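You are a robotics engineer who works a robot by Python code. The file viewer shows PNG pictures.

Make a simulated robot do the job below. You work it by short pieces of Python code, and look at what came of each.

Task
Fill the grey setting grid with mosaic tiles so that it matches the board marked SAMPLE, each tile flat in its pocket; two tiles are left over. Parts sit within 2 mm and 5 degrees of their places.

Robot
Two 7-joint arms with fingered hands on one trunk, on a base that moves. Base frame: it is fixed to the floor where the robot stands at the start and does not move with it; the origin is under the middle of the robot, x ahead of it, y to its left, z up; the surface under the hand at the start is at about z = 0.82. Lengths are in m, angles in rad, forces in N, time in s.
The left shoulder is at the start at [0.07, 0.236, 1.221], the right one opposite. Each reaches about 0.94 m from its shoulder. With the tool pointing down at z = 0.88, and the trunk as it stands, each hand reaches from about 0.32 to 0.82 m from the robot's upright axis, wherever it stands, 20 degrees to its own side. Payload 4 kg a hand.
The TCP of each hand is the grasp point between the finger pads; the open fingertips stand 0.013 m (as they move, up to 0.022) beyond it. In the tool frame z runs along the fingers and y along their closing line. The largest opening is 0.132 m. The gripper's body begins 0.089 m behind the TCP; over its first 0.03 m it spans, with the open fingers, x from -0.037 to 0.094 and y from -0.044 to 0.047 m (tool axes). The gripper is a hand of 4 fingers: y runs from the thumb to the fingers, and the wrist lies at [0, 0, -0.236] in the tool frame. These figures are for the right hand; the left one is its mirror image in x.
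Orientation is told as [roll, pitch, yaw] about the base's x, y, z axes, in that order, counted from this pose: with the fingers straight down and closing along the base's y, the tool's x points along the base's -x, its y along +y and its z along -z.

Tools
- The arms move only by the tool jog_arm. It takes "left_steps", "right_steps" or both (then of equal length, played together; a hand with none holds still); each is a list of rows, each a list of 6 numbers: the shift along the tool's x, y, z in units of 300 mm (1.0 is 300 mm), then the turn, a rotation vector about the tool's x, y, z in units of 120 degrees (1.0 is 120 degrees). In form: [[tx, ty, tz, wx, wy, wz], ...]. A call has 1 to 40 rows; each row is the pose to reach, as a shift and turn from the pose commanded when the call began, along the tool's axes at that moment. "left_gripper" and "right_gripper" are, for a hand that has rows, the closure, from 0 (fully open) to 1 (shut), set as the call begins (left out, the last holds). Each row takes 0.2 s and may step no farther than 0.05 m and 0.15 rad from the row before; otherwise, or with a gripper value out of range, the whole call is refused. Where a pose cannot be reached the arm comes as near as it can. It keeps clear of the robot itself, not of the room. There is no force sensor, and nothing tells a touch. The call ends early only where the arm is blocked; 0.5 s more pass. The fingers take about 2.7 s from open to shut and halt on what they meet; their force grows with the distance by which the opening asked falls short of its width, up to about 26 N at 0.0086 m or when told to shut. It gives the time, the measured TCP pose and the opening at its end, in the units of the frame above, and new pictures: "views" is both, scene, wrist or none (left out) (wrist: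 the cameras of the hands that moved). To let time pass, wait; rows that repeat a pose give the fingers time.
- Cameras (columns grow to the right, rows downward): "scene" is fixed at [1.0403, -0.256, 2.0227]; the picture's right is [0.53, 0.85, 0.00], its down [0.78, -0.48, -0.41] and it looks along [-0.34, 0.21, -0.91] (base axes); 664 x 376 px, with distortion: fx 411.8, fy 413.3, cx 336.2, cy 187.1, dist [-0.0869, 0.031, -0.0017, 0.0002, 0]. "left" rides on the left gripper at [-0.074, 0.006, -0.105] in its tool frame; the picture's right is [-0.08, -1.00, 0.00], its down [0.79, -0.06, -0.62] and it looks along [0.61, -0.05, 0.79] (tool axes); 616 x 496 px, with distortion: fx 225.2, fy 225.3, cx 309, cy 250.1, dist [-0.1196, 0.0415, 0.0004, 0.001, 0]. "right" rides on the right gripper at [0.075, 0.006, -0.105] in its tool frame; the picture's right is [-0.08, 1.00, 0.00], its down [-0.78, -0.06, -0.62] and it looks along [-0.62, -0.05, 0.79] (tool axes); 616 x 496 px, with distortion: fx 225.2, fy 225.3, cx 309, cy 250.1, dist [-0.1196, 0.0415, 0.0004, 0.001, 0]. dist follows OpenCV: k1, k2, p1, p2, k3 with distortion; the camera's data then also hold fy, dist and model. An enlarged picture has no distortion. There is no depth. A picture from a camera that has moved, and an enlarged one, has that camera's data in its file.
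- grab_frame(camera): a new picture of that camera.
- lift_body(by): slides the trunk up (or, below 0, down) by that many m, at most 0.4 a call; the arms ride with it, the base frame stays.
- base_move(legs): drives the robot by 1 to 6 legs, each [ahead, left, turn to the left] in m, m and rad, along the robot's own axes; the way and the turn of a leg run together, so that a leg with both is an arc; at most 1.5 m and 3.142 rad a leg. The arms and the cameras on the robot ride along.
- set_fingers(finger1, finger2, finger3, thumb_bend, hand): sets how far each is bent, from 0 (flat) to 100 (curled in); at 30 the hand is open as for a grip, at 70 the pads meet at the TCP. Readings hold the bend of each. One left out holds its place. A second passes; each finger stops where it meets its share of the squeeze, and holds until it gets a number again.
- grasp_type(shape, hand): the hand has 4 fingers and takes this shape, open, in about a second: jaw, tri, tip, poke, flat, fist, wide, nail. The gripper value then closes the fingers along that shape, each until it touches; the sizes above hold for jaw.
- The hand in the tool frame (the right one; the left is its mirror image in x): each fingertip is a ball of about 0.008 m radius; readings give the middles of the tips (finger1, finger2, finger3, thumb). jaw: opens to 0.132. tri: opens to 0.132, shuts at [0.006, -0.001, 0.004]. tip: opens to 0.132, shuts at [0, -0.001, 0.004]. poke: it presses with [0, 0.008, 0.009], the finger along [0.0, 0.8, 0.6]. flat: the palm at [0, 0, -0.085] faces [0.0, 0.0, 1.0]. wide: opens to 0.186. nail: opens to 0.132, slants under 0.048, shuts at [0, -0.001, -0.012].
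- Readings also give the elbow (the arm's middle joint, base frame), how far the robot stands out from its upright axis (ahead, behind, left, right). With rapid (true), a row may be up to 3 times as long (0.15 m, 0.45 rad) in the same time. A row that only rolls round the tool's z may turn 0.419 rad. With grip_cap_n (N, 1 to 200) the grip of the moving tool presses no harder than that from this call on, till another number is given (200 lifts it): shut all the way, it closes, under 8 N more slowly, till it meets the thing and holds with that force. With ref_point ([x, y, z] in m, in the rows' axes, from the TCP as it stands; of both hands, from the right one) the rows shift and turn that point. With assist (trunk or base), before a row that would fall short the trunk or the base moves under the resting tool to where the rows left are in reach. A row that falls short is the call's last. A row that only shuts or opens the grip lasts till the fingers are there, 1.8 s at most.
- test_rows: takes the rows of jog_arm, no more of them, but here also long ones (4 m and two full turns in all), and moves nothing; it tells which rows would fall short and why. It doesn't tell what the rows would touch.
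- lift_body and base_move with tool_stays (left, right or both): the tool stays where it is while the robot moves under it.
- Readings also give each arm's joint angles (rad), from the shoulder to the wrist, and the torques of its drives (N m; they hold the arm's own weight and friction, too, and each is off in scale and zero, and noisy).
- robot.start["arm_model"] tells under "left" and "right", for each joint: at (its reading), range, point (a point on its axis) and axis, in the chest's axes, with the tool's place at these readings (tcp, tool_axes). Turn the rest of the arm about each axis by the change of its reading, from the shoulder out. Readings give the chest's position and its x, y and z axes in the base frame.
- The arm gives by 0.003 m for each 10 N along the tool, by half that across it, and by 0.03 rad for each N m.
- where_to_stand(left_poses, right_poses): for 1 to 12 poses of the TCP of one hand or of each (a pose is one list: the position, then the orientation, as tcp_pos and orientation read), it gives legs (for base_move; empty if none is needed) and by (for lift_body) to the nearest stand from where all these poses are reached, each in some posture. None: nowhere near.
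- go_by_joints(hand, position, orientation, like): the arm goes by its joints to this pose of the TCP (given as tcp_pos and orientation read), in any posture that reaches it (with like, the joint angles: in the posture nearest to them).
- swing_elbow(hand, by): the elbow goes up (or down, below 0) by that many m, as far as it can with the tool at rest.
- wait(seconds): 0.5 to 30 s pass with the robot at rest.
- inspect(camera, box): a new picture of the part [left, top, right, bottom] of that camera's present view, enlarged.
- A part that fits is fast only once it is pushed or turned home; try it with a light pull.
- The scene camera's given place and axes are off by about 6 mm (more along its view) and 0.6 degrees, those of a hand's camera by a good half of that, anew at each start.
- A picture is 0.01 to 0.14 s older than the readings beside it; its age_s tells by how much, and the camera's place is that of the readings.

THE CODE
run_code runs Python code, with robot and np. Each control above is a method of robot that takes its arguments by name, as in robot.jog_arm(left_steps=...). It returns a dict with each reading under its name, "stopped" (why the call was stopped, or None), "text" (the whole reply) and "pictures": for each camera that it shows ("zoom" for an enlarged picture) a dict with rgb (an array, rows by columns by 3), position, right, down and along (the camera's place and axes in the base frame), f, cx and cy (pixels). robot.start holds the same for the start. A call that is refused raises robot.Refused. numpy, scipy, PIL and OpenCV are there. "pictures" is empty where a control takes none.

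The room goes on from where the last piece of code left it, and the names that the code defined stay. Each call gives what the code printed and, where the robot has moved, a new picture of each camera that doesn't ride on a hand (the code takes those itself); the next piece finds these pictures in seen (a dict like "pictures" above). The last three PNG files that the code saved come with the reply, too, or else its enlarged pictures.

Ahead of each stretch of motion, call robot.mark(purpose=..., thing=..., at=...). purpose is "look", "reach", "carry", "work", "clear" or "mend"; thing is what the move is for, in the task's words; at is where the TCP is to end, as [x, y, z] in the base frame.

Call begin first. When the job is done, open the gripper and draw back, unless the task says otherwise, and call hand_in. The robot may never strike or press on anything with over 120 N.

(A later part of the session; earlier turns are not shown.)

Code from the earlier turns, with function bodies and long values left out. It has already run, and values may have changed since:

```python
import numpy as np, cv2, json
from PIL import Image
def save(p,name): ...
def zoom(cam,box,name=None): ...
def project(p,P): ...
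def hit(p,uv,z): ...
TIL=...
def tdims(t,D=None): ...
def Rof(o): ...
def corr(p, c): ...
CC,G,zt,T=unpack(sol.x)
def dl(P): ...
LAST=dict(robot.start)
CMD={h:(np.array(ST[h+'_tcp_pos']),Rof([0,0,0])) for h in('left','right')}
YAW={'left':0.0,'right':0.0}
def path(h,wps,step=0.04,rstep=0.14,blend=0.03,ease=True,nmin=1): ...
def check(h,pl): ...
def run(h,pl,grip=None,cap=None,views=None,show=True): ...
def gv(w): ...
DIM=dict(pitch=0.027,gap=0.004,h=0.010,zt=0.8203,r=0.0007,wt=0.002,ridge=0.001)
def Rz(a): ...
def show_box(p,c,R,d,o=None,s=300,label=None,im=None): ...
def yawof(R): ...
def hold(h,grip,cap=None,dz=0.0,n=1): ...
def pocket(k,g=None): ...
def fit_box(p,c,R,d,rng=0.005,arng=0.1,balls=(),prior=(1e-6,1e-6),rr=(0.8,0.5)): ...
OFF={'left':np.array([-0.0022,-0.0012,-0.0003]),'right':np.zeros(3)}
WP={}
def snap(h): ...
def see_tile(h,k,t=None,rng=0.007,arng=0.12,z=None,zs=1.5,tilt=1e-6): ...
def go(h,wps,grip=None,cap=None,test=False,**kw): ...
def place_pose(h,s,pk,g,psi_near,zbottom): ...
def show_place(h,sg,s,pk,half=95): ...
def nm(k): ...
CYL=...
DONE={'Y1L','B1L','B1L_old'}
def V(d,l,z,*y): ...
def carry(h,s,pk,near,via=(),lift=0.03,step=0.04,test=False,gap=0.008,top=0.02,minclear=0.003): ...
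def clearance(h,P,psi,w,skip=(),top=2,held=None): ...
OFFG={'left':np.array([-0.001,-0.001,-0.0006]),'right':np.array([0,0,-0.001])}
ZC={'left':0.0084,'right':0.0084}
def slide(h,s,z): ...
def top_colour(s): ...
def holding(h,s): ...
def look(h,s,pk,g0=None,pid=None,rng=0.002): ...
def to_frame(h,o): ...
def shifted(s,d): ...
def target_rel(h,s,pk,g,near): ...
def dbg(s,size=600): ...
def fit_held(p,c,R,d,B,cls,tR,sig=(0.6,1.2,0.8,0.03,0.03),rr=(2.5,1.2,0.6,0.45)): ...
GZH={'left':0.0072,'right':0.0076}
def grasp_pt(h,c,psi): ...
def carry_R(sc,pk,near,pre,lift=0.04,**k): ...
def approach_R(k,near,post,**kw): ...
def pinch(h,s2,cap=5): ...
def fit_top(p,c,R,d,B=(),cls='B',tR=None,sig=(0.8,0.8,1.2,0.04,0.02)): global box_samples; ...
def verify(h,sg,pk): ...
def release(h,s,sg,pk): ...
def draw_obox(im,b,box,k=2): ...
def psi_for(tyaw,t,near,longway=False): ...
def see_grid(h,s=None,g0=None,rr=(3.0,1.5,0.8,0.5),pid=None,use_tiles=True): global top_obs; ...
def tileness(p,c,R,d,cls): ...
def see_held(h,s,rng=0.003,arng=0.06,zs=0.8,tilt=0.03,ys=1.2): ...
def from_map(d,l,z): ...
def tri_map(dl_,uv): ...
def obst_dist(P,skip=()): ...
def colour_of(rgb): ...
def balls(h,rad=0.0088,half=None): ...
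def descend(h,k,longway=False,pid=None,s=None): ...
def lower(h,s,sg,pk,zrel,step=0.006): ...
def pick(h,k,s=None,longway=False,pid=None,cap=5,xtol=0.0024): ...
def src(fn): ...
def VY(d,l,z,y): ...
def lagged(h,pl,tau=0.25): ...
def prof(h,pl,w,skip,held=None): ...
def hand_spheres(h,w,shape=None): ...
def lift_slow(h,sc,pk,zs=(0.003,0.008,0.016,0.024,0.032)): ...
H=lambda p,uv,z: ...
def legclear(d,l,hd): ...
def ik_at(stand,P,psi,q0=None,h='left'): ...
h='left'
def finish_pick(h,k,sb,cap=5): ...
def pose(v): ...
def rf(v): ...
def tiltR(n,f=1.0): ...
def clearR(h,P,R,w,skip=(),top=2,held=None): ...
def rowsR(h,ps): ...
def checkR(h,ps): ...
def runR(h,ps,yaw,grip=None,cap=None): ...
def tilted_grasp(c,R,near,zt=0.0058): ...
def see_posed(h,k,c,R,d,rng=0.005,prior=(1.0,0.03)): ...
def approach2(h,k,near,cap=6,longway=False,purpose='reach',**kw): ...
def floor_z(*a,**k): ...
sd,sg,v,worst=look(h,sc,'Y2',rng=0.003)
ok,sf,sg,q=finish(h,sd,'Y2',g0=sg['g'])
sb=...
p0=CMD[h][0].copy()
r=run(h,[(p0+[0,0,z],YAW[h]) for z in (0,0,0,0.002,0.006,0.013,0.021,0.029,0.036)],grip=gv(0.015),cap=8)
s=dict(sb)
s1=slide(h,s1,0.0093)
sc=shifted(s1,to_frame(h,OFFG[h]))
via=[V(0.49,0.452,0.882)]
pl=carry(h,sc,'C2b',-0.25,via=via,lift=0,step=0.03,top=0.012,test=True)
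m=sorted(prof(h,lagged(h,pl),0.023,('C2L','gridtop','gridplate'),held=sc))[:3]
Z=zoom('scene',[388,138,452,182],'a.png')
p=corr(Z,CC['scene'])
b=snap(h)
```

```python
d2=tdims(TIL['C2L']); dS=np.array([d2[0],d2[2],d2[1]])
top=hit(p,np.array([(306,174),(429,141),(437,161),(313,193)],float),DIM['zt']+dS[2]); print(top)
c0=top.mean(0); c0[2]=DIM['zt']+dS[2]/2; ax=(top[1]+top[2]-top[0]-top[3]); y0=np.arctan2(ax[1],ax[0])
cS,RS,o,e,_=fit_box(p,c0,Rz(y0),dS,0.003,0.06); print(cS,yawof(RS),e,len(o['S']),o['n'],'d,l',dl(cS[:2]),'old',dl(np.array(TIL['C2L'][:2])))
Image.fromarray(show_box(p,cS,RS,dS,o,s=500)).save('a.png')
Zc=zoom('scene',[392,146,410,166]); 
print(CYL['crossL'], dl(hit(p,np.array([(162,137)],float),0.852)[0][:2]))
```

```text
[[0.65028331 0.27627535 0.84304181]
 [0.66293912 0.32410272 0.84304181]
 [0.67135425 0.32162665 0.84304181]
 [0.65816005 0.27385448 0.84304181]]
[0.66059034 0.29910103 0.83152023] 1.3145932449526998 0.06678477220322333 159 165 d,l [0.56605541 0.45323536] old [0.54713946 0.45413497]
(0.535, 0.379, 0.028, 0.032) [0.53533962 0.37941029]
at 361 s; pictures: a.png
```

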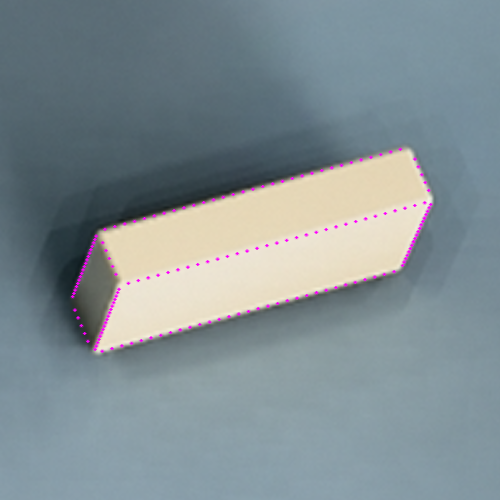

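```python
to_frame(h,np.array([-0.002,-0.002,0.002]))
psi=yawof(RS); Rh=Rof([0,0,psi]); P=np.r_[cS[:2],0.8455]-Rh@[0.0007,0.0078,0]
TIL['C2L']=[cS[0],cS[1],psi,2,1]
cur=CMD[h][0]+OFF[h]
wps=[(cur+[0.01,0,0.022],YAW[h]+0.25),(P+[-0.02,0.005,0.04],psi-0.25),(P+[0,0,0.027],psi)]
pl=path(h,[(np.array(p_)-OFF[h],y) for p_,y in wps],step=0.035,blend=0.02)
print(check(h,pl),prof(h,pl,0.038,('C2L',)))
assert check(h,pl).startswith('every') and min(a for a,_ in prof(h,pl,0.038,('C2L',)))>9
robot.mark(purpose='mend',thing=nm('C2L'),at=[float(a) for a in P])
run(h,pl,grip=gv(0.038),cap=8)
sa=see_posed(h,'C2L',cS,RS,dS,rng=0.007,prior=(1.0,1e-6)); print(LAST['left_fingertips'],WP[h+'_read'],WP[h][0])
Image.fromarray(np.hstack([cv2.resize(sa['base']['rgb'].astype(np.uint8),(745,600)),dbg(sa,600)])).save('a.png')
```

```text
every row is in reach [(17, 'gridtop'), (27, 'gridtop'), (32, 'gridtop'), (33, 'gridtop'), (33, 'gridtop'), (32, 'crossL'), (29, 'crossL'), (32, 'crossL'), (36, 'gridtop'), (35, 'gridtop'), (35, 'gridtop'), (35, 'gridtop'), (32, 'crossL')]
left t 364.3 rows 13 pos [0.6698 0.299  0.8714] err mm [-0.5 -0.8  0.9] rot err [-0.0022  0.0037  0.0054] w 0.0367 q [ 1.56  0.67 -2.    1.79 -1.14 -0.1  -0.16] stopped None
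C2L leaning [0.6578 0.2986 0.8322] yaw 1.3226 tilt [-0.  0.] n 101/115 e 0.07 in tool mm [ 1.7 10.3 40.3]
[[-0.0231, 0.103, -0.0116], [-0.0005, 0.0274, 0.0056], [0.0226, 0.1022, -0.0117], [-0.0002, -0.0277, 0.0037]] [0.6703026  0.29863657 0.87166392] [0.66831312 0.29780158 0.8725    ]
at 364 s; pictures: scene, a.png
```

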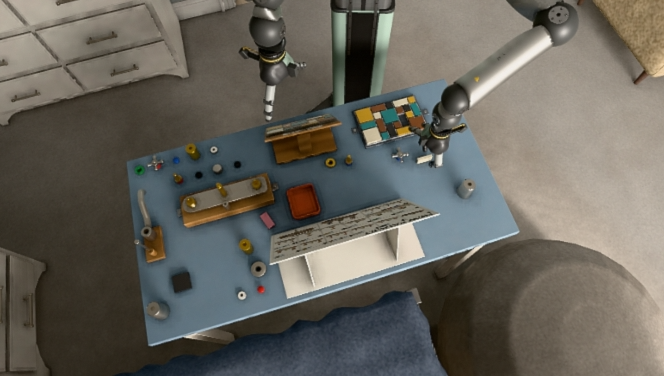

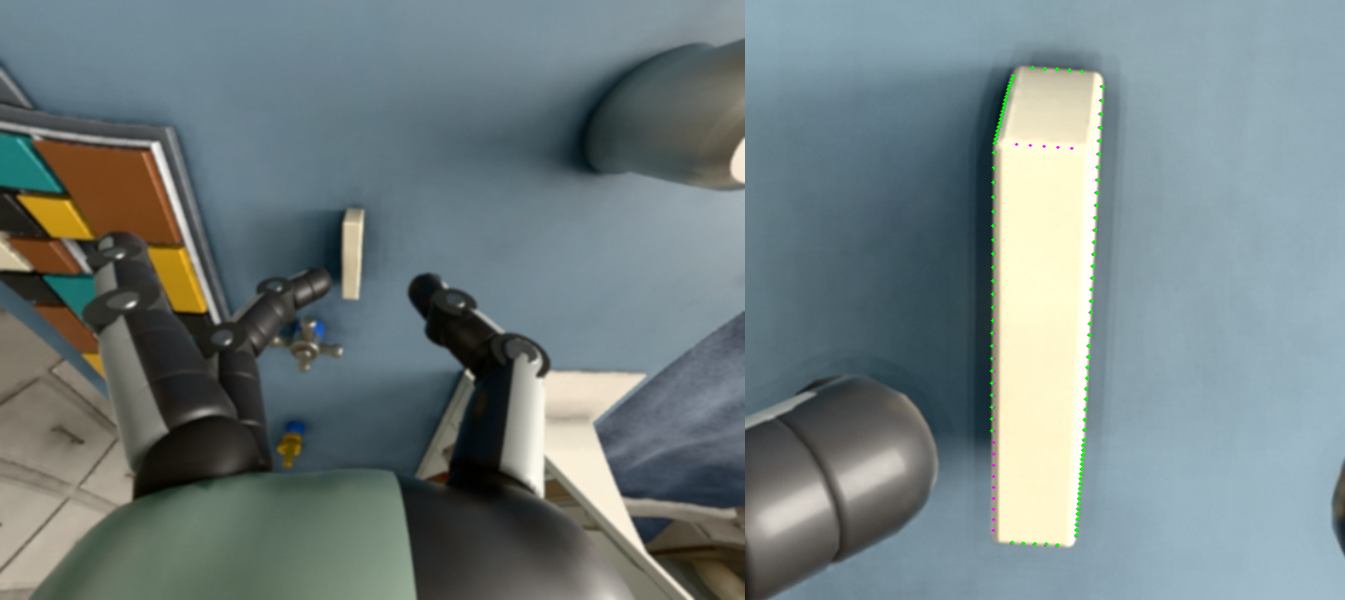

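```python
R_=CMD[h][1]; p0=CMD[h][0].copy()
steps=[(0.0005,0.002,0.006),(0.001,0.003,0.015),(0.001,0.003,0.023),(0.001,0.001,0.0262),(0.001,-0.003,0.0262),(0.001,-0.0065,0.025),(0.001,-0.010,0.0242),(0.001,-0.0135,0.0236),(0.001,-0.0145,0.0235)]
pl=[(p0+R_@np.array(s_),YAW[h]) for s_ in steps]
print(check(h,pl),prof(h,pl,0.038,('C2L',)))
run(h,pl)
b=snap(h)
cF=np.r_[sa['c'][:2],0.825]+R_@np.array([0,-0.0165,0]); TIL['C2L']=[cF[0],cF[1],sa['R'] is not None and yawof(sa['R']),2,1]
sa2=see_tile(h,'C2L',rng=0.009,arng=0.2)
Image.fromarray(np.hstack([cv2.resize(sa2['base']['rgb'].astype(np.uint8),(745,600)),dbg(sa2,600)])).save('a.png')
```

```text
every row is in reach [(30, 'gridtop'), (21, 'gridtop'), (15, 'gridtop'), (14, 'gridtop'), (16, 'gridtop'), (20, 'gridtop'), (22, 'crossL'), (21, 'crossL'), (20, 'crossL')]
left t 366.5 rows 9 pos [0.6831 0.2938 0.8487] err mm [-1.  -1.4  1.7] rot err [-0.0002  0.0032  0.0034] w 0.0367 q [ 1.51  0.64 -2.01  1.7  -1.1  -0.1  -0.22] stopped None
C2L lying [0.6727 0.2949 0.8259] yaw 1.3247 tilt [-0.  0.] n 118/129 e 0.08 in tool mm [ 0.6  9.4 23.2]
at 367 s; pictures: scene, a.png
```

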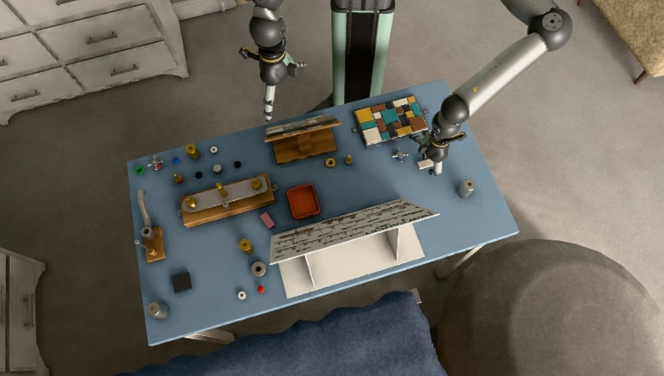

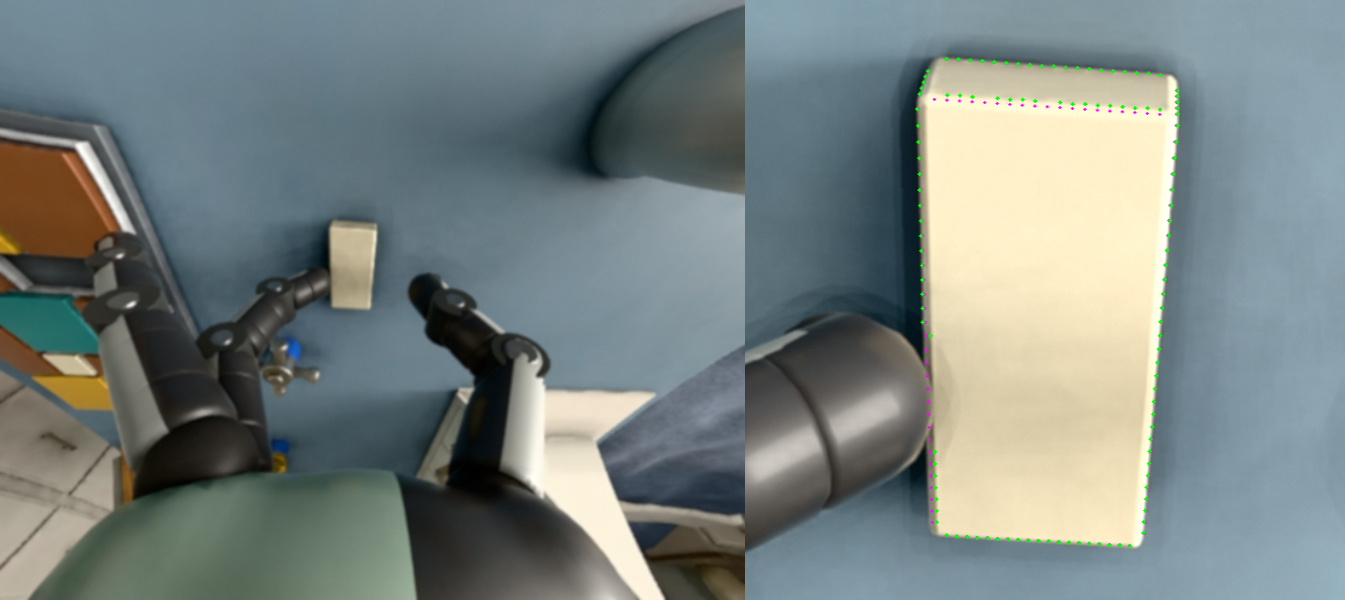

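```python
TIL['C2L']=[sa2['c'][0],sa2['c'][1],yawof(sa2['R']),2,1]
GZH['left']=0.0072
psi=psi_for(yawof(sa2['R']),TIL['C2L'],YAW[h]); ey=yawof(WP[h][1]@CMD[h][1].T)
P=grasp_pt(h,sa2['c'],psi); psi-=ey*0.5
print([(round(v*1e3),n_) for v,n_ in clearance(h,P,psi,0.037,skip=('C2L',),top=4)])
robot.mark(purpose='mend',thing=nm('C2L'),at=[float(a) for a in P])
go(h,[([P[0],P[1],P[2]+0.012],psi),(P,psi)],step=0.009,blend=0.004)
sb=see_tile(h,'C2L',z=P[2]-ZC[h]-DIM['h']/2,rng=0.004,arng=0.03,zs=0.6)
print(LAST['left_joint torques'],WP[h+'_read'])
Image.fromarray(np.hstack([cv2.resize(sb['base']['rgb'].astype(np.uint8),(745,600)),dbg(sb,600)])).save('a.png')
```

```text
[(8, 'gridtop'), (10, 'gridplate'), (23, 'crossL'), (71, 'coneL')]
left t 367.8 rows 5 pos [0.6738 0.2954 0.8346] err mm [ 0.1 -2.4  3.5] rot err [-0.0036  0.0019  0.0046] w 0.0373 q [ 1.48  0.64 -2.02  1.7  -1.08 -0.13 -0.2 ] stopped None
C2L lying [0.6724 0.2959 0.8242] yaw 1.3168 tilt [ 0. -0.] n 127/129 e 0.06 in tool mm [-0.2 -0.6  8.8]
[15.96, -0.05, 6.33, 2.43, 0.08, 0.23, 0.05] [0.67400905 0.29505935 0.83463136]
at 368 s; pictures: scene, a.png
```

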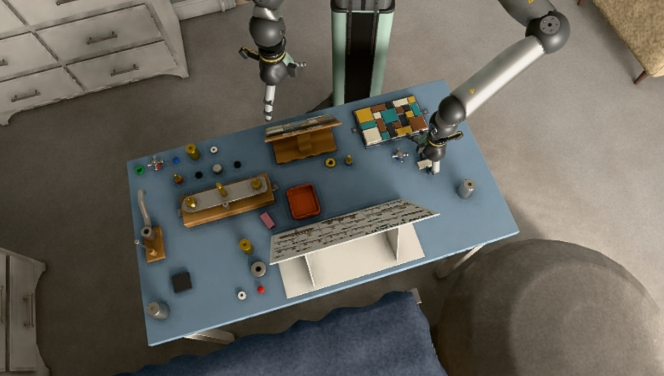

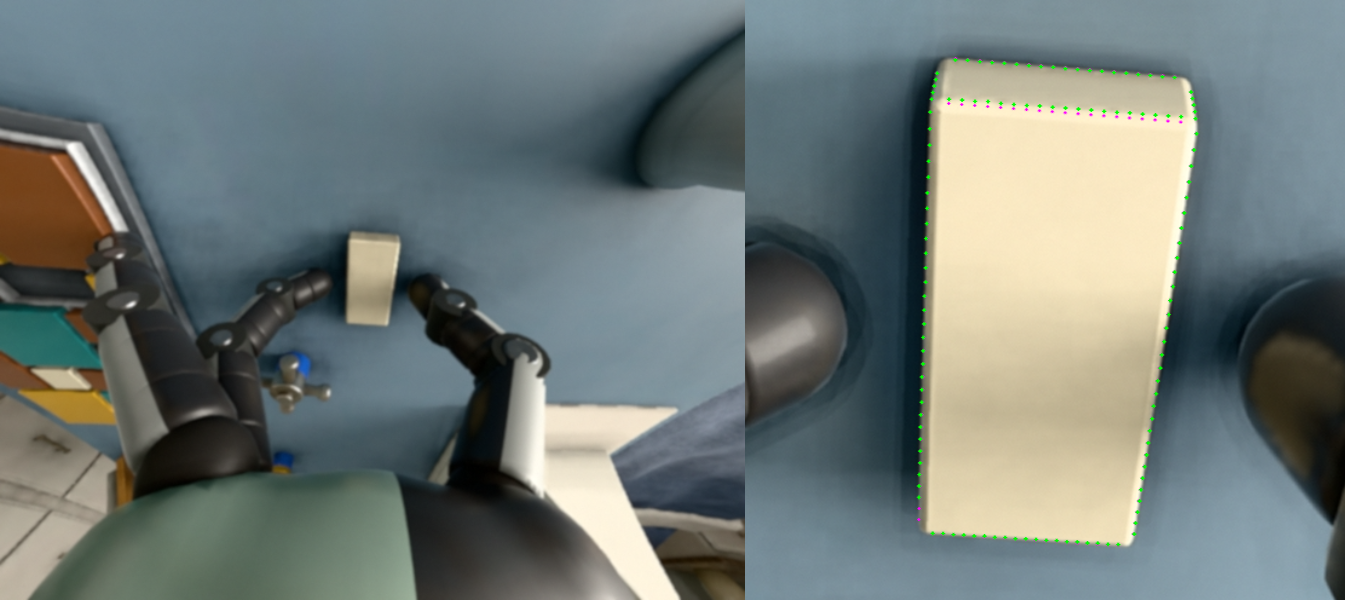

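```python
r=hold(h,gv(0.015),cap=8,dz=-0.0006,n=6); print(r['left_fingertips'],r['left_bend'],r['left_joint torques'])
s=dict(sb); s['loc']=np.array([sb['loc'][0],0.0,sb['loc'][2]])
sc=see_held(h,s,rng=0.004,zs=0.5,tilt=0.015,ys=3); print(holding(h,sc),np.round(sc['locR'],3)); sc['xref']=sc['loc'][0]
Image.fromarray(np.hstack([cv2.resize(sc['base']['rgb'].astype(np.uint8),(745,600)),dbg(sc,600)])).save('a.png')
```

```text
left t 369.5 rows 6 pos [0.6738 0.2953 0.8342] err mm [ 0.1 -2.5  3.7] rot err [-0.0039  0.001   0.0046] w 0.0216 q [ 1.48  0.64 -2.02  1.7  -1.08 -0.14 -0.2 ] stopped None
[[-0.0234, 0.0861, 0.0004], [-0.0002, 0.0151, 0.0033], [0.0229, 0.0866, 0.0001], [0.0003, -0.02, 0.0027]] [19.0, 66.0, 18.0, 63.0] [16.29, -0.33, 6.15, 2.32, -0.2, 0.62, -0.02]
C2L held [0.6739 0.2957 0.8239] yaw 1.3191 tilt [-0.002 -0.002] n 127/172 e 0.06 in tool mm [-0.4 -2.1  8.6]
   side points (35, 34)
True [[-1.    -0.009  0.006]
 [-0.009  1.     0.002]
 [-0.006  0.002 -1.   ]]
at 370 s; pictures: scene, a.png
```

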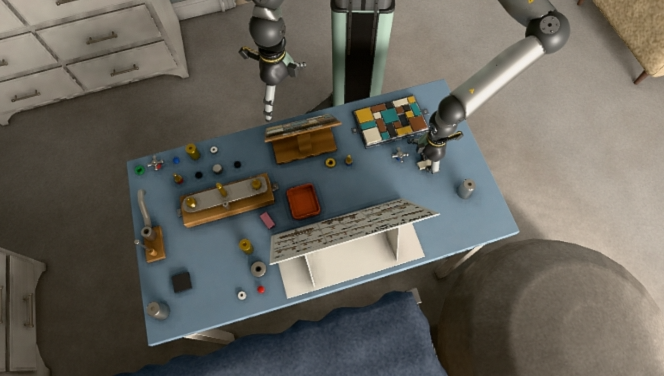

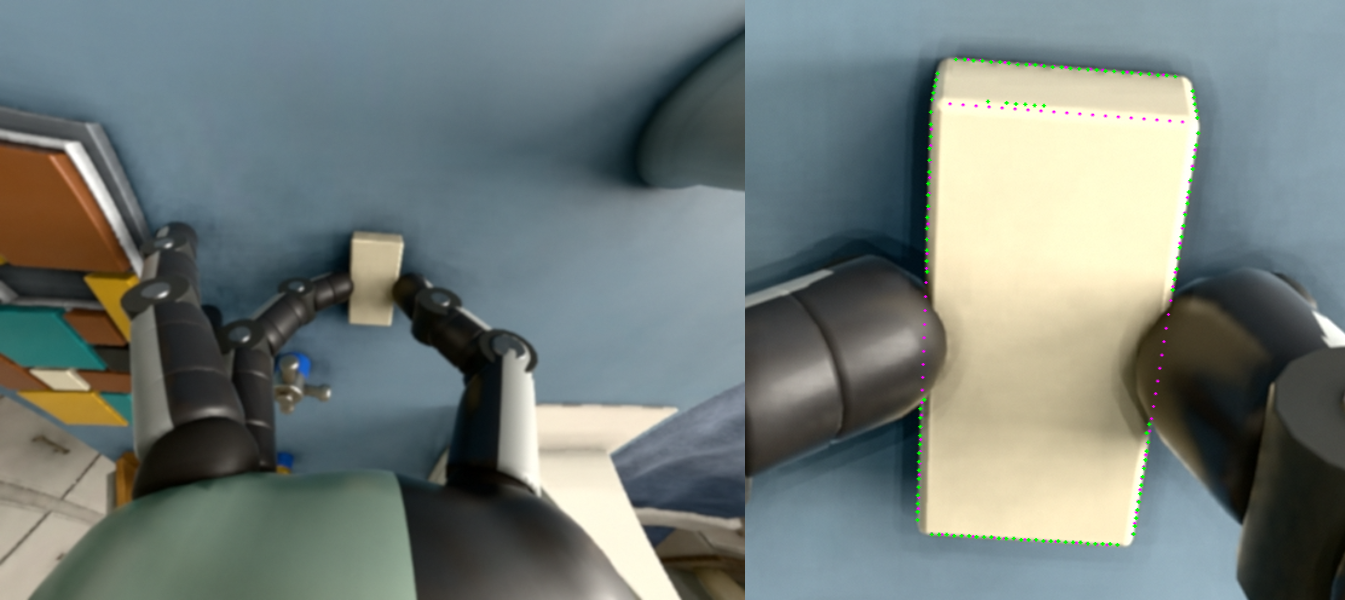

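```python
s1=lift_slow(h,sc,'C2b',zs=(0.003,0.007,0.013,0.02,0.026)); print(np.round(s1['locR'],3),LAST['left_bend'])
Image.fromarray(np.hstack([dbg(sc,600),dbg(s1,600)])).save('a.png')
```

```text
left t 371.0 rows 5 pos [0.6741 0.2966 0.8562] err mm [ 0.4 -1.2 -0.3] rot err [-0.0031  0.0039  0.0046] w 0.0192 q [ 1.52  0.65 -2.01  1.74 -1.11 -0.11 -0.18] stopped None
True [[-0.0229, 0.0779, 0.0043], [0.0004, 0.0159, 0.0058], [0.0232, 0.0775, 0.0041], [0.0003, -0.02, 0.0027]]
C2L held [0.6735 0.2958 0.8488] yaw 1.3225 tilt [-0.008 -0.009] n 117/172 e 0.03 in tool mm [-0.5 -1.8  9.6]
   side points (31, 34)
[-0.00046534 -0.0017925   0.0096167 ] [-0.00039102 -0.00214333  0.00856499]
[[-1.    -0.006  0.014]
 [-0.006  1.     0.01 ]
 [-0.014  0.009 -1.   ]] [27.0, 66.0, 26.0, 64.0]
at 371 s; pictures: scene, a.png
```

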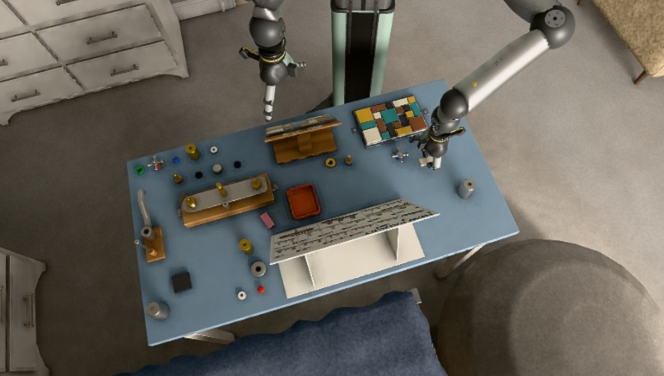

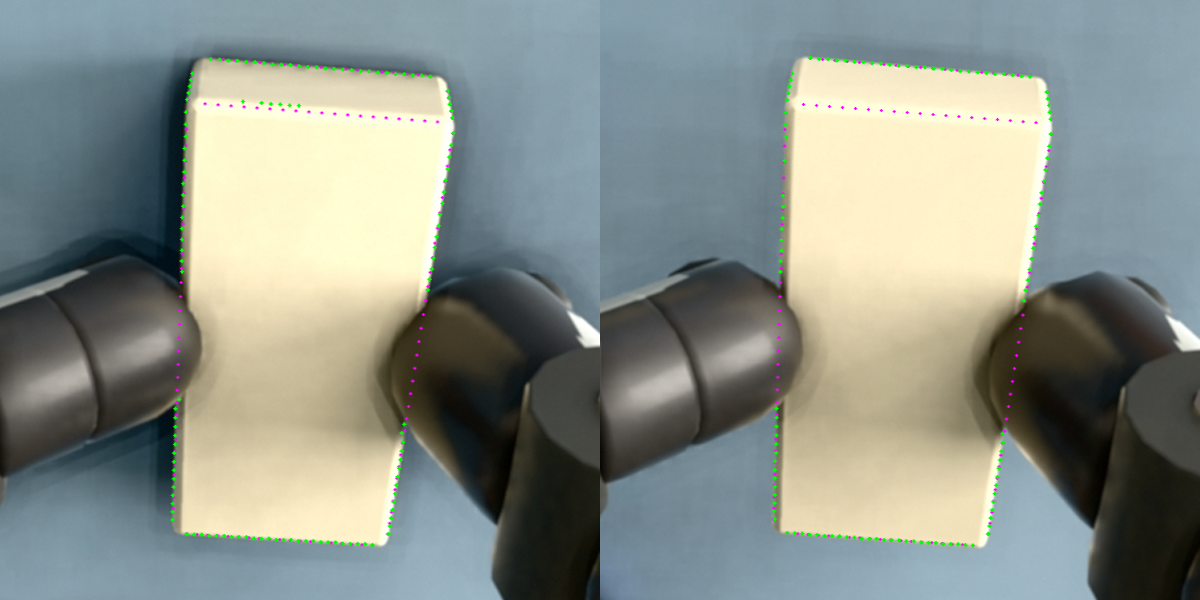

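```python
def toolview(s,half=0.028,n=900):
    p=s['p']; # tool pose at that time from the stored fit
    tR=s['R']@s['locR'].T; tp=s['c']-tR@s['loc']
    xs_=np.linspace(-half,half,n); X,Y=np.meshgrid(xs_,xs_,indexing='ij')
    Pw=np.stack([X.ravel(),-Y.ravel(),0*X.ravel()+0.004],1)@tR.T+tp
    uv=project(p,Pw).astype(np.float32).reshape(n,n,2)
    return cv2.remap(np.ascontiguousarray(p['rgb']).astype(np.uint8),uv[...,0],uv[...,1],cv2.INTER_CUBIC)
A,B_,C_=toolview(sc),toolview(s1),toolview(sf)
def edges(im): return cv2.Canny(cv2.GaussianBlur(im,(0,0),2.0),12,30)
E=np.zeros_like(A); E[...,0]=edges(A); E[...,1]=edges(B_)
E2=np.zeros_like(A); E2[...,2]=edges(C_); E2[...,0]=edges(C_); E2[...,1]=edges(B_)
Image.fromarray(np.hstack([E,E2])).save('a.png'); Image.fromarray(np.hstack([A,B_,C_])).resize((1800,600)).save('b.png')
print(sf['loc'],sc['loc'],s1['loc'])
```

```text
[ 0.00057849 -0.00091805  0.0087447 ] [-0.00039102 -0.00214333  0.00856499] [-0.00046534 -0.0017925   0.0096167 ]
at 371 s; pictures: a.png, b.png
```

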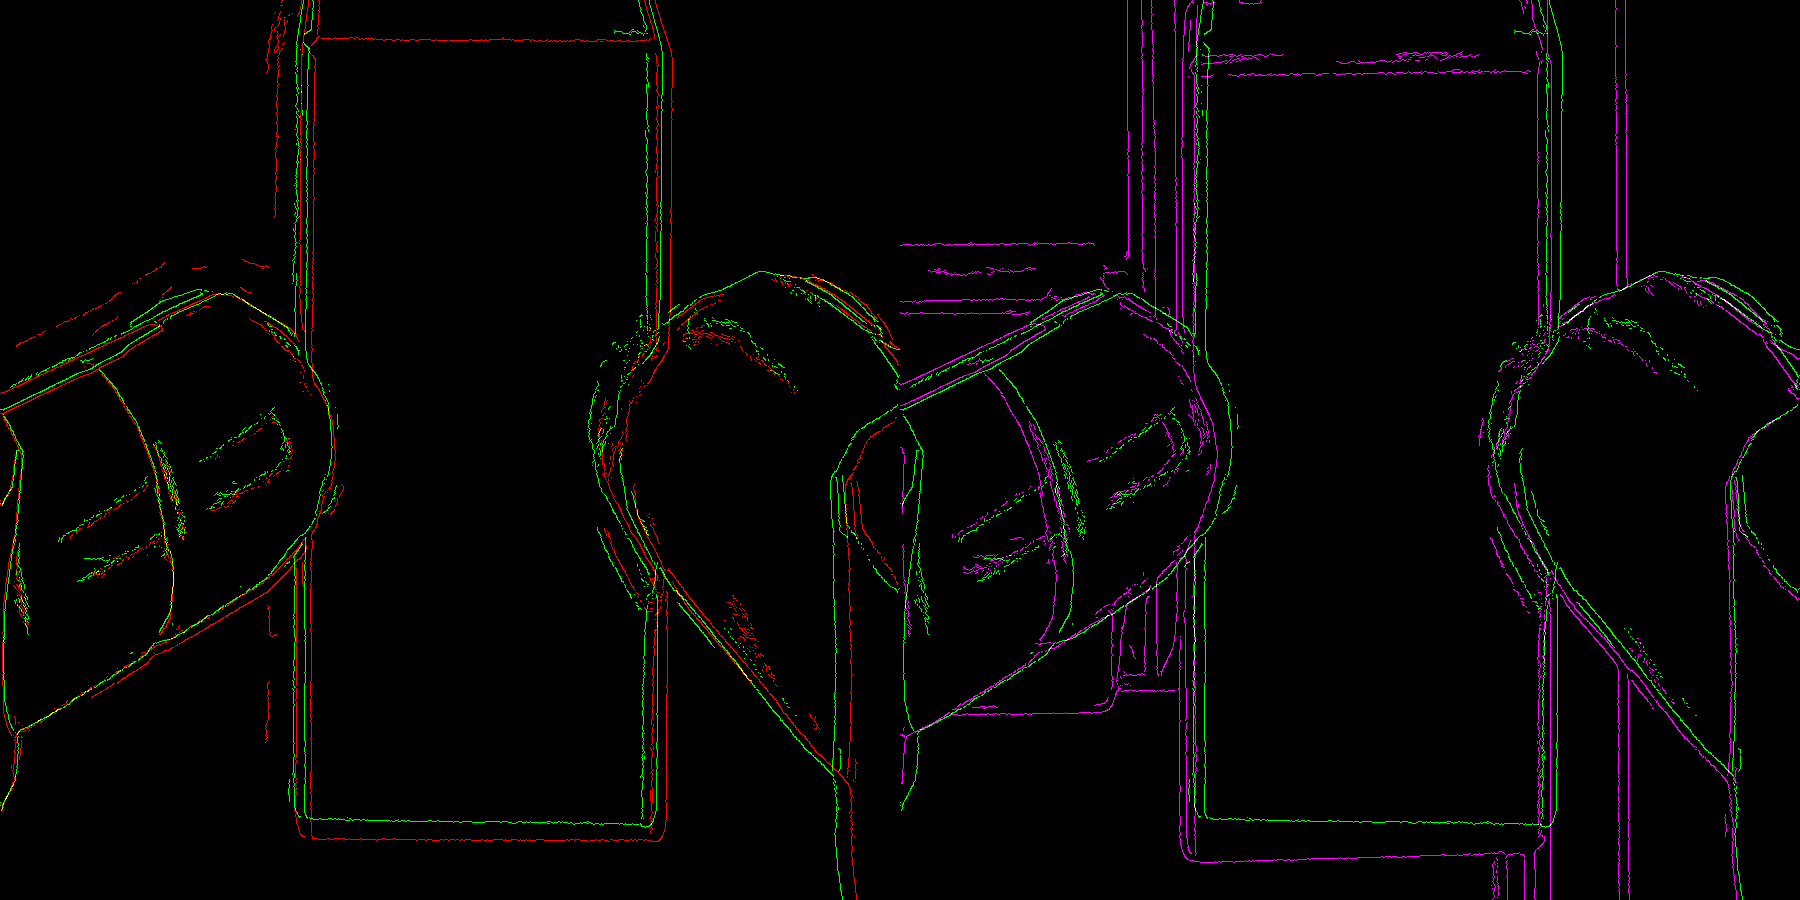

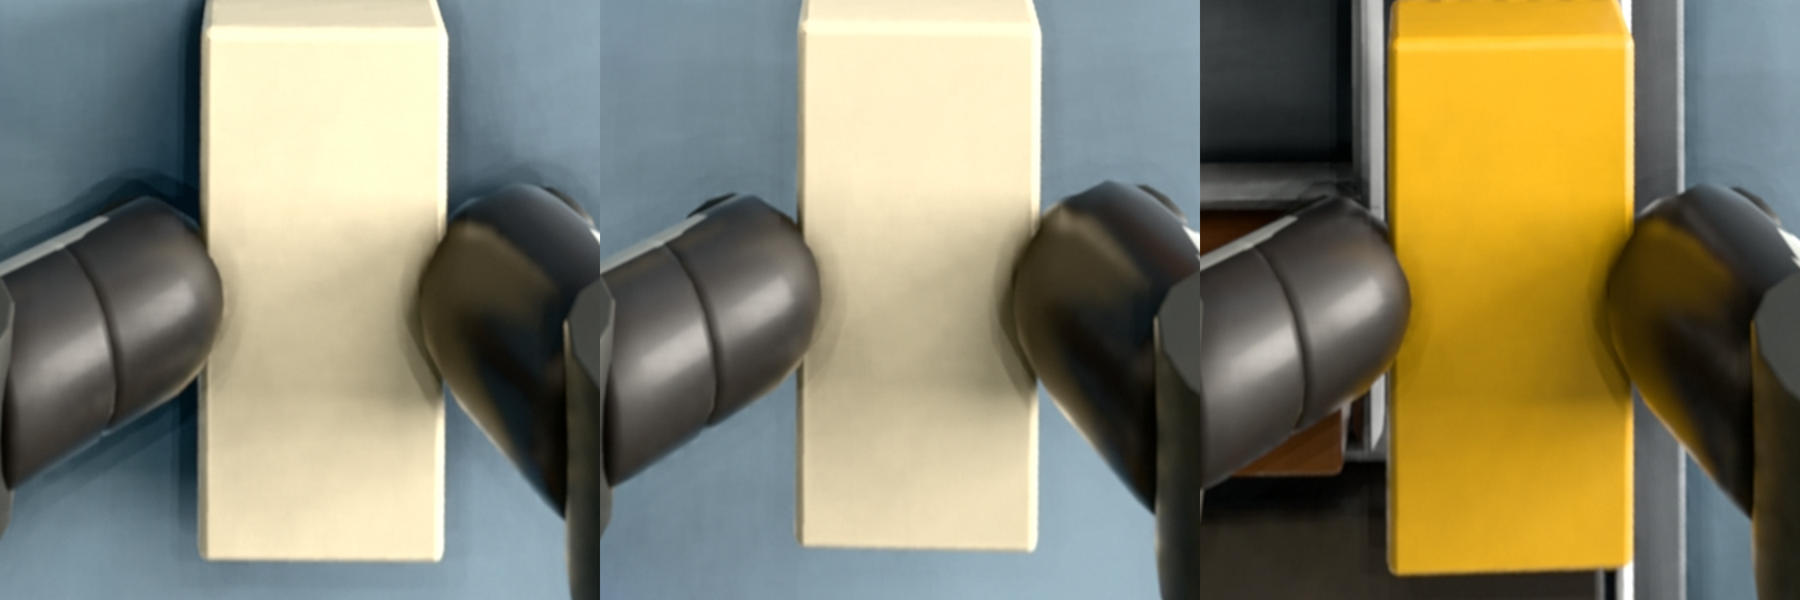

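```python
p0=CMD[h][0].copy()
robot.mark(purpose='mend',thing=nm('C2L'),at=[float(a) for a in p0+OFF[h]-[0,0,0.025]])
r=run(h,[(p0-[0,0,z],YAW[h]) for z in (0.005,0.013,0.020,0.0235,0.0248)])
print(r['left_fingertips'],r['left_joint torques'],holding(h,s1))
s2=see_held(h,s1,rng=0.003,zs=0.8,tilt=0.03); print(np.round(s2['locR'],3))
Image.fromarray(np.hstack([toolview(sc),toolview(s1),toolview(s2)])).resize((1800,600)).save('a.png')
```

```text
left t 372.2 rows 5 pos [0.673  0.2958 0.8339] err mm [-0.7 -2.   2.2] rot err [-0.0031  0.0039  0.0046] w 0.0193 q [ 1.48  0.64 -2.02  1.7  -1.07 -0.13 -0.2 ] stopped None
[[-0.0229, 0.0779, 0.0043], [0.0004, 0.0159, 0.0058], [0.0232, 0.0775, 0.0041], [0.0003, -0.02, 0.0027]] [17.67, 0.28, 7.03, 2.14, -0.02, 0.16, -0.08] True
C2L held [0.6735 0.2958 0.8244] yaw 1.3199 tilt [-0.002 -0.001] n 130/172 e 0.05 in tool mm [-0.4 -1.7  9.3]
   side points (34, 33)
[[-1.    -0.008  0.005]
 [-0.008  1.     0.005]
 [-0.005  0.005 -1.   ]]
at 372 s; pictures: scene, a.png
```

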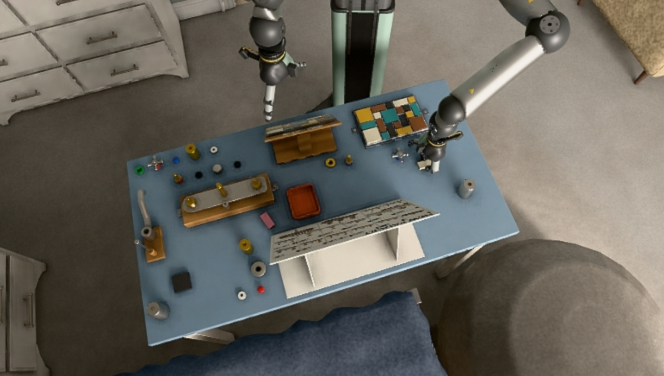

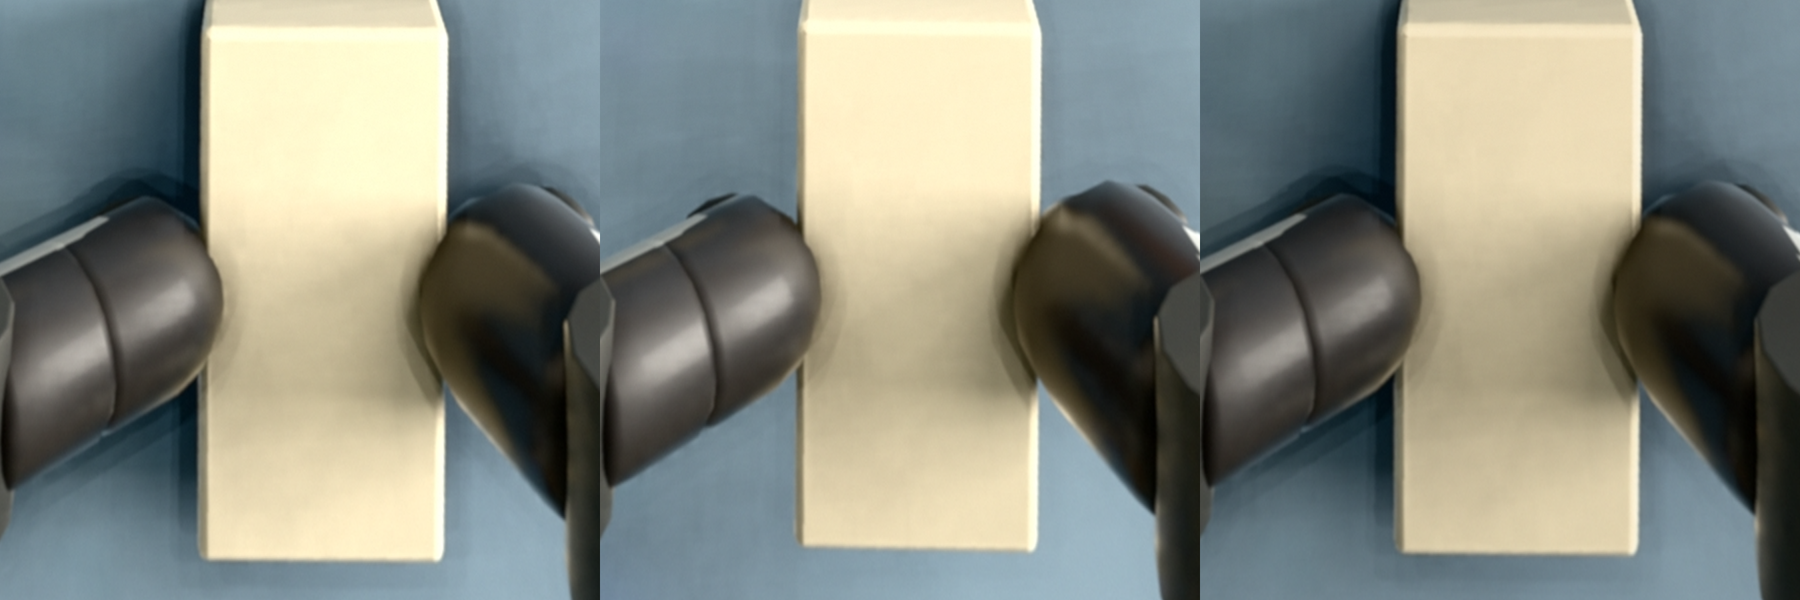

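```python
r=hold(h,gv(0.031),dz=-0.0003)
sb=see_tile(h,'C2L',t=list(s2['c'][:2])+[yawof(s2['R'])]+[2,1],z=WP[h][0][2]-ZC[h]-DIM['h']/2,rng=0.003,arng=0.03,zs=0.6)
print(r['left_fingertips'],r['left_bend'],r['left_joint torques'])
assert sb['loc'][2]<0.0091
r=hold(h,gv(0.015),cap=5,n=6); print(r['left_fingertips'],r['left_bend'],r['left_joint torques'])
s=dict(sb); s['loc']=np.array([sb['loc'][0],-0.001,sb['loc'][2]])
sc=see_held(h,s,rng=0.004,zs=0.5,tilt=0.015,ys=3); print(holding(h,sc),np.round(sc['locR'],3)); sc['xref']=sc['loc'][0]
Image.fromarray(np.hstack([toolview(sb),toolview(sc)])).resize((1200,600)).save('a.png')
```

```text
left t 373.7 rows 1 pos [0.6737 0.2953 0.8343] err mm [-0.  -2.5  2.9] rot err [-0.0031  0.0039  0.0026] w 0.0325 q [ 1.48  0.64 -2.02  1.7  -1.07 -0.14 -0.2 ] stopped None
C2L lying [0.6737 0.296  0.8249] yaw 1.3167 tilt [-0. -0.] n 127/129 e 0.05 in tool mm [-0.6 -1.9  8.4]
[[-0.0227, 0.0963, -0.0071], [-0.0003, 0.0216, 0.0042], [0.0236, 0.0947, -0.0064], [0.0003, -0.0253, 0.0034]] [8.0, 61.0, 10.0, 60.0] [18.08, -0.2, 6.84, 1.21, -0.09, 0.07, -0.09]
left t 375.3 rows 6 pos [0.673  0.2967 0.8341] err mm [-0.7 -1.1  2.7] rot err [-0.0036  0.0019  0.0046] w 0.0223 q [ 1.48  0.64 -2.02  1.7  -1.07 -0.14 -0.2 ] stopped None
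[[-0.0231, 0.0821, 0.0008], [-0.0004, 0.015, 0.004], [0.0233, 0.0845, 0.0009], [-0.0003, -0.0213, 0.0028]] [23.0, 66.0, 20.0, 63.0] [16.97, -0.23, 6.66, 2.37, -0.06, 0.37, -0.04]
C2L held [0.6742 0.2958 0.8248] yaw 1.3216 tilt [-0.003 -0.006] n 123/172 e 0.04 in tool mm [-0.5 -2.4  8.6]
   side points (34, 33)
True [[-1.    -0.007  0.01 ]
 [-0.007  1.     0.002]
 [-0.01   0.002 -1.   ]]
at 375 s; pictures: scene, a.png
```

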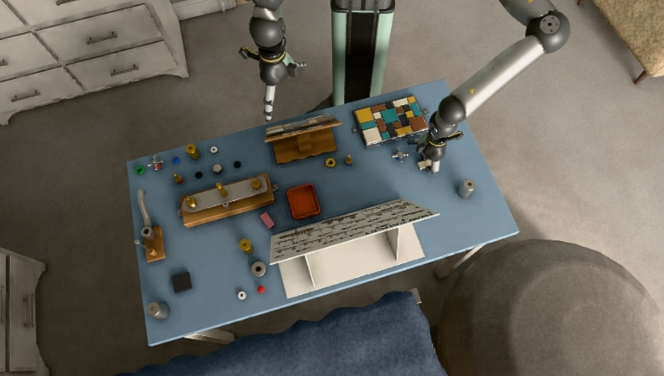

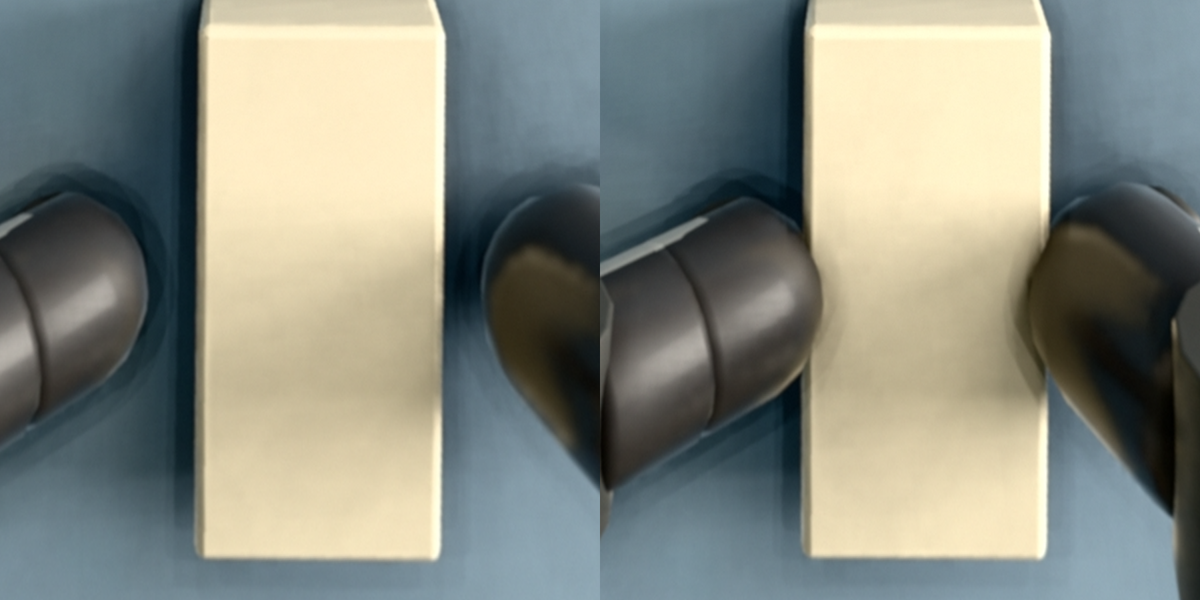

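```python
s1=lift_slow(h,sc,'C2b',zs=(0.002,0.005,0.011,0.019,0.026)); print(np.round(s1['locR'],3),LAST['left_bend'])
sl=lambda s:(s['loc'][0]+0.074)/(s['loc'][2]+0.105)
print('sink by bearing, mm',((sc['loc'][0]+0.074)/sl(s1)-0.105-sc['loc'][2])*1e3)
Image.fromarray(np.hstack([toolview(sc),toolview(s1)])).resize((1200,600)).save('a.png')
```

```text
left t 376.7 rows 5 pos [0.672  0.2963 0.8603] err mm [-1.7 -1.5  2.9] rot err [-0.0031  0.0039  0.0046] w 0.0222 q [ 1.52  0.66 -2.    1.75 -1.12 -0.12 -0.18] stopped None
True [[-0.0231, 0.0821, 0.0008], [-0.0004, 0.015, 0.004], [0.0233, 0.0845, 0.0009], [-0.0003, -0.0213, 0.0028]]
C2L held [0.6741 0.2957 0.8503] yaw 1.3236 tilt [-0.006 -0.008] n 119/172 e 0.03 in tool mm [-0.5 -2.4  9.1]
   side points (34, 33)
[-0.00050843 -0.00240226  0.00907967] [-0.00054071 -0.00244665  0.00858233]
[[-1.    -0.005  0.013]
 [-0.005  1.     0.008]
 [-0.013  0.008 -1.   ]] [23.0, 66.0, 20.0, 63.0]
sink by bearing, mm 0.44723623438844456
at 377 s; pictures: scene, a.png
```

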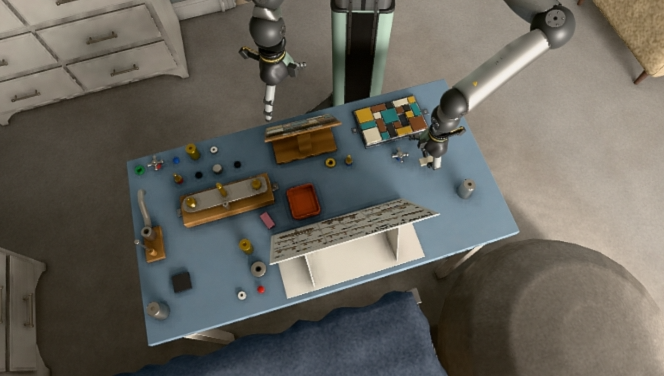

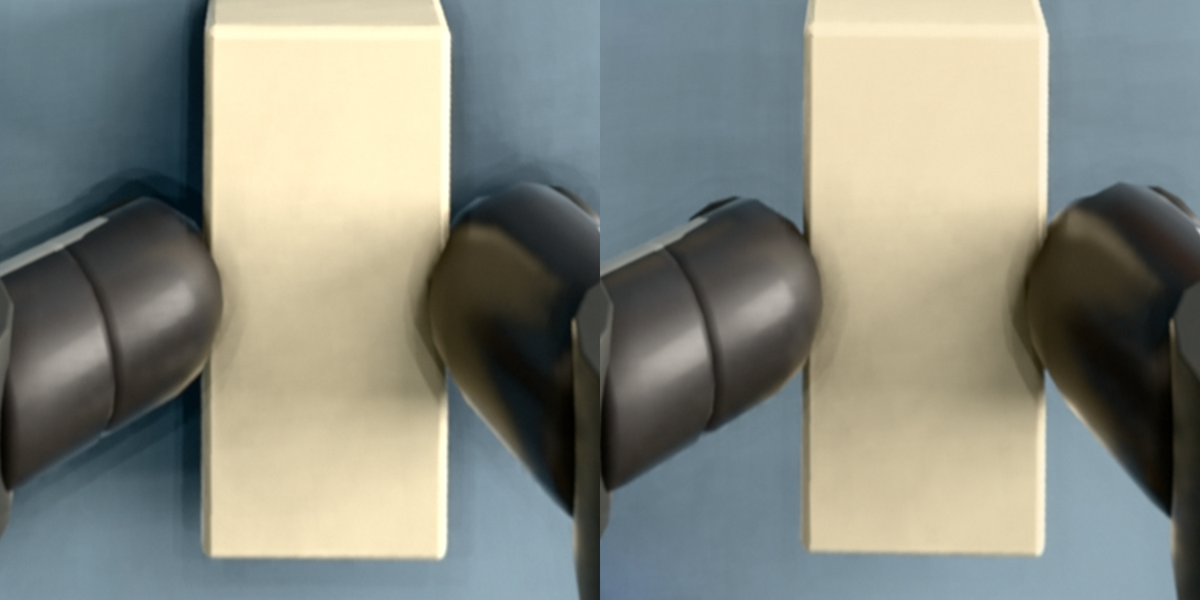

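```python
s1['xref']=s1['loc'][0]
sc=shifted(s1,to_frame(h,OFFG[h]))
rel=target_rel(h,sc,'C2b',G,-0.25); P,psi=place_pose(h,sc,'C2b',G,-0.25,G[4]+rel+0.008)
p0=CMD[h][0].copy(); y0=YAW[h]; P0=P-OFF[h]; N=17
u=np.arange(1,N+1)/N; tri_=np.minimum(1,np.minimum(u-0.5/N,1-u+0.5/N)/0.24); f_=np.cumsum(tri_)/tri_.sum()
pl=[(p0+(P0-p0)*a+[0,0,0.006*np.sin(np.pi*a)],y0+(psi-y0)*a) for a in f_]
print(np.round(np.diff(np.r_[0,f_])*(psi-y0),3),np.round(np.diff(np.r_[0,f_])*np.linalg.norm(P0-p0)*1e3))
pr=prof(h,pl,0.023,('C2L',),held=sc); print(check(h,pl),pr)
assert check(h,pl).startswith('every') and min(a for a,_ in pr)>=7
robot.mark(purpose='carry',thing=nm('C2L'),at=[float(a) for a in P-[0,0,0.008]])
DONE.add('C2L'); run(h,pl)
sd,sg,v,worst=look(h,sc,'C2b',rng=0.003)
print(v,worst,sg['g']-G,sg['e'],sg['n'],np.round(sd['locR'],3))
Image.fromarray(np.hstack([show_place(h,sg,sd,'C2b',120),dbg(sd,500)])).save('a.png')
```

```text
[-0.015 -0.045 -0.075 -0.104 -0.122 -0.122 -0.122 -0.122 -0.122 -0.122
 -0.122 -0.122 -0.122 -0.104 -0.075 -0.045 -0.015] [ 2.  5.  8. 11. 13. 13. 13. 13. 13. 13. 13. 13. 13. 11.  8.  5.  2.]
every row is in reach [(26, 'crossL'), (24, 'gridtop'), (20, 'gridtop'), (15, 'gridtop'), (14, 'gridtop'), (15, 'gridtop'), (16, 'gridtop'), (16, 'gridtop'), (15, 'gridtop'), (14, 'gridtop'), (14, 'gridtop'), (13, 'gridtop'), (11, 'gridtop'), (10, 'gridtop'), (9, 'gridtop'), (9, 'gridtop'), (8, 'gridtop')]
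left t 380.3 rows 17 pos [0.5053 0.3283 0.8584] err mm [ 0.4 -3.9  1.6] rot err [ 0.0019 -0.0005  0.0012] w 0.0219 q [ 1.58  0.52 -2.18  2.23 -1.07 -0.35 -1.21] stopped None
C2L held [0.5045 0.3271 0.85  ] yaw -0.2554 tilt [-0.005  0.012] n 118/172 e 0.02 in tool mm [-0.6 -2.3  9. ]
   side points (34, 32)
   depth by size/by x: used 9.1 (x says 9.2) colour [240 224 188]
grid [ 0.4802  0.2912 -0.2468  0.027   0.8316] vs G mm [-1.1  0.2  1. ] dyaw 0.0012 tilt [ 0.0021 -0.0018] n walls 47 tiles 388 e 0.044
tile off pocket: d 1.23 l 0.16 mm, yaw -0.49 deg, underside above wall shoulder 13.3 mm
[ 1.22869305  0.15800319 18.27925787] 1.3798686955916235 [-0.00110698  0.00019343  0.0012139   0.          0.00102647] 0.04364187381126892 435 [[-1.    -0.008  0.009]
 [-0.008  1.     0.013]
 [-0.009  0.013 -1.   ]]
at 380 s; pictures: scene, a.png
```

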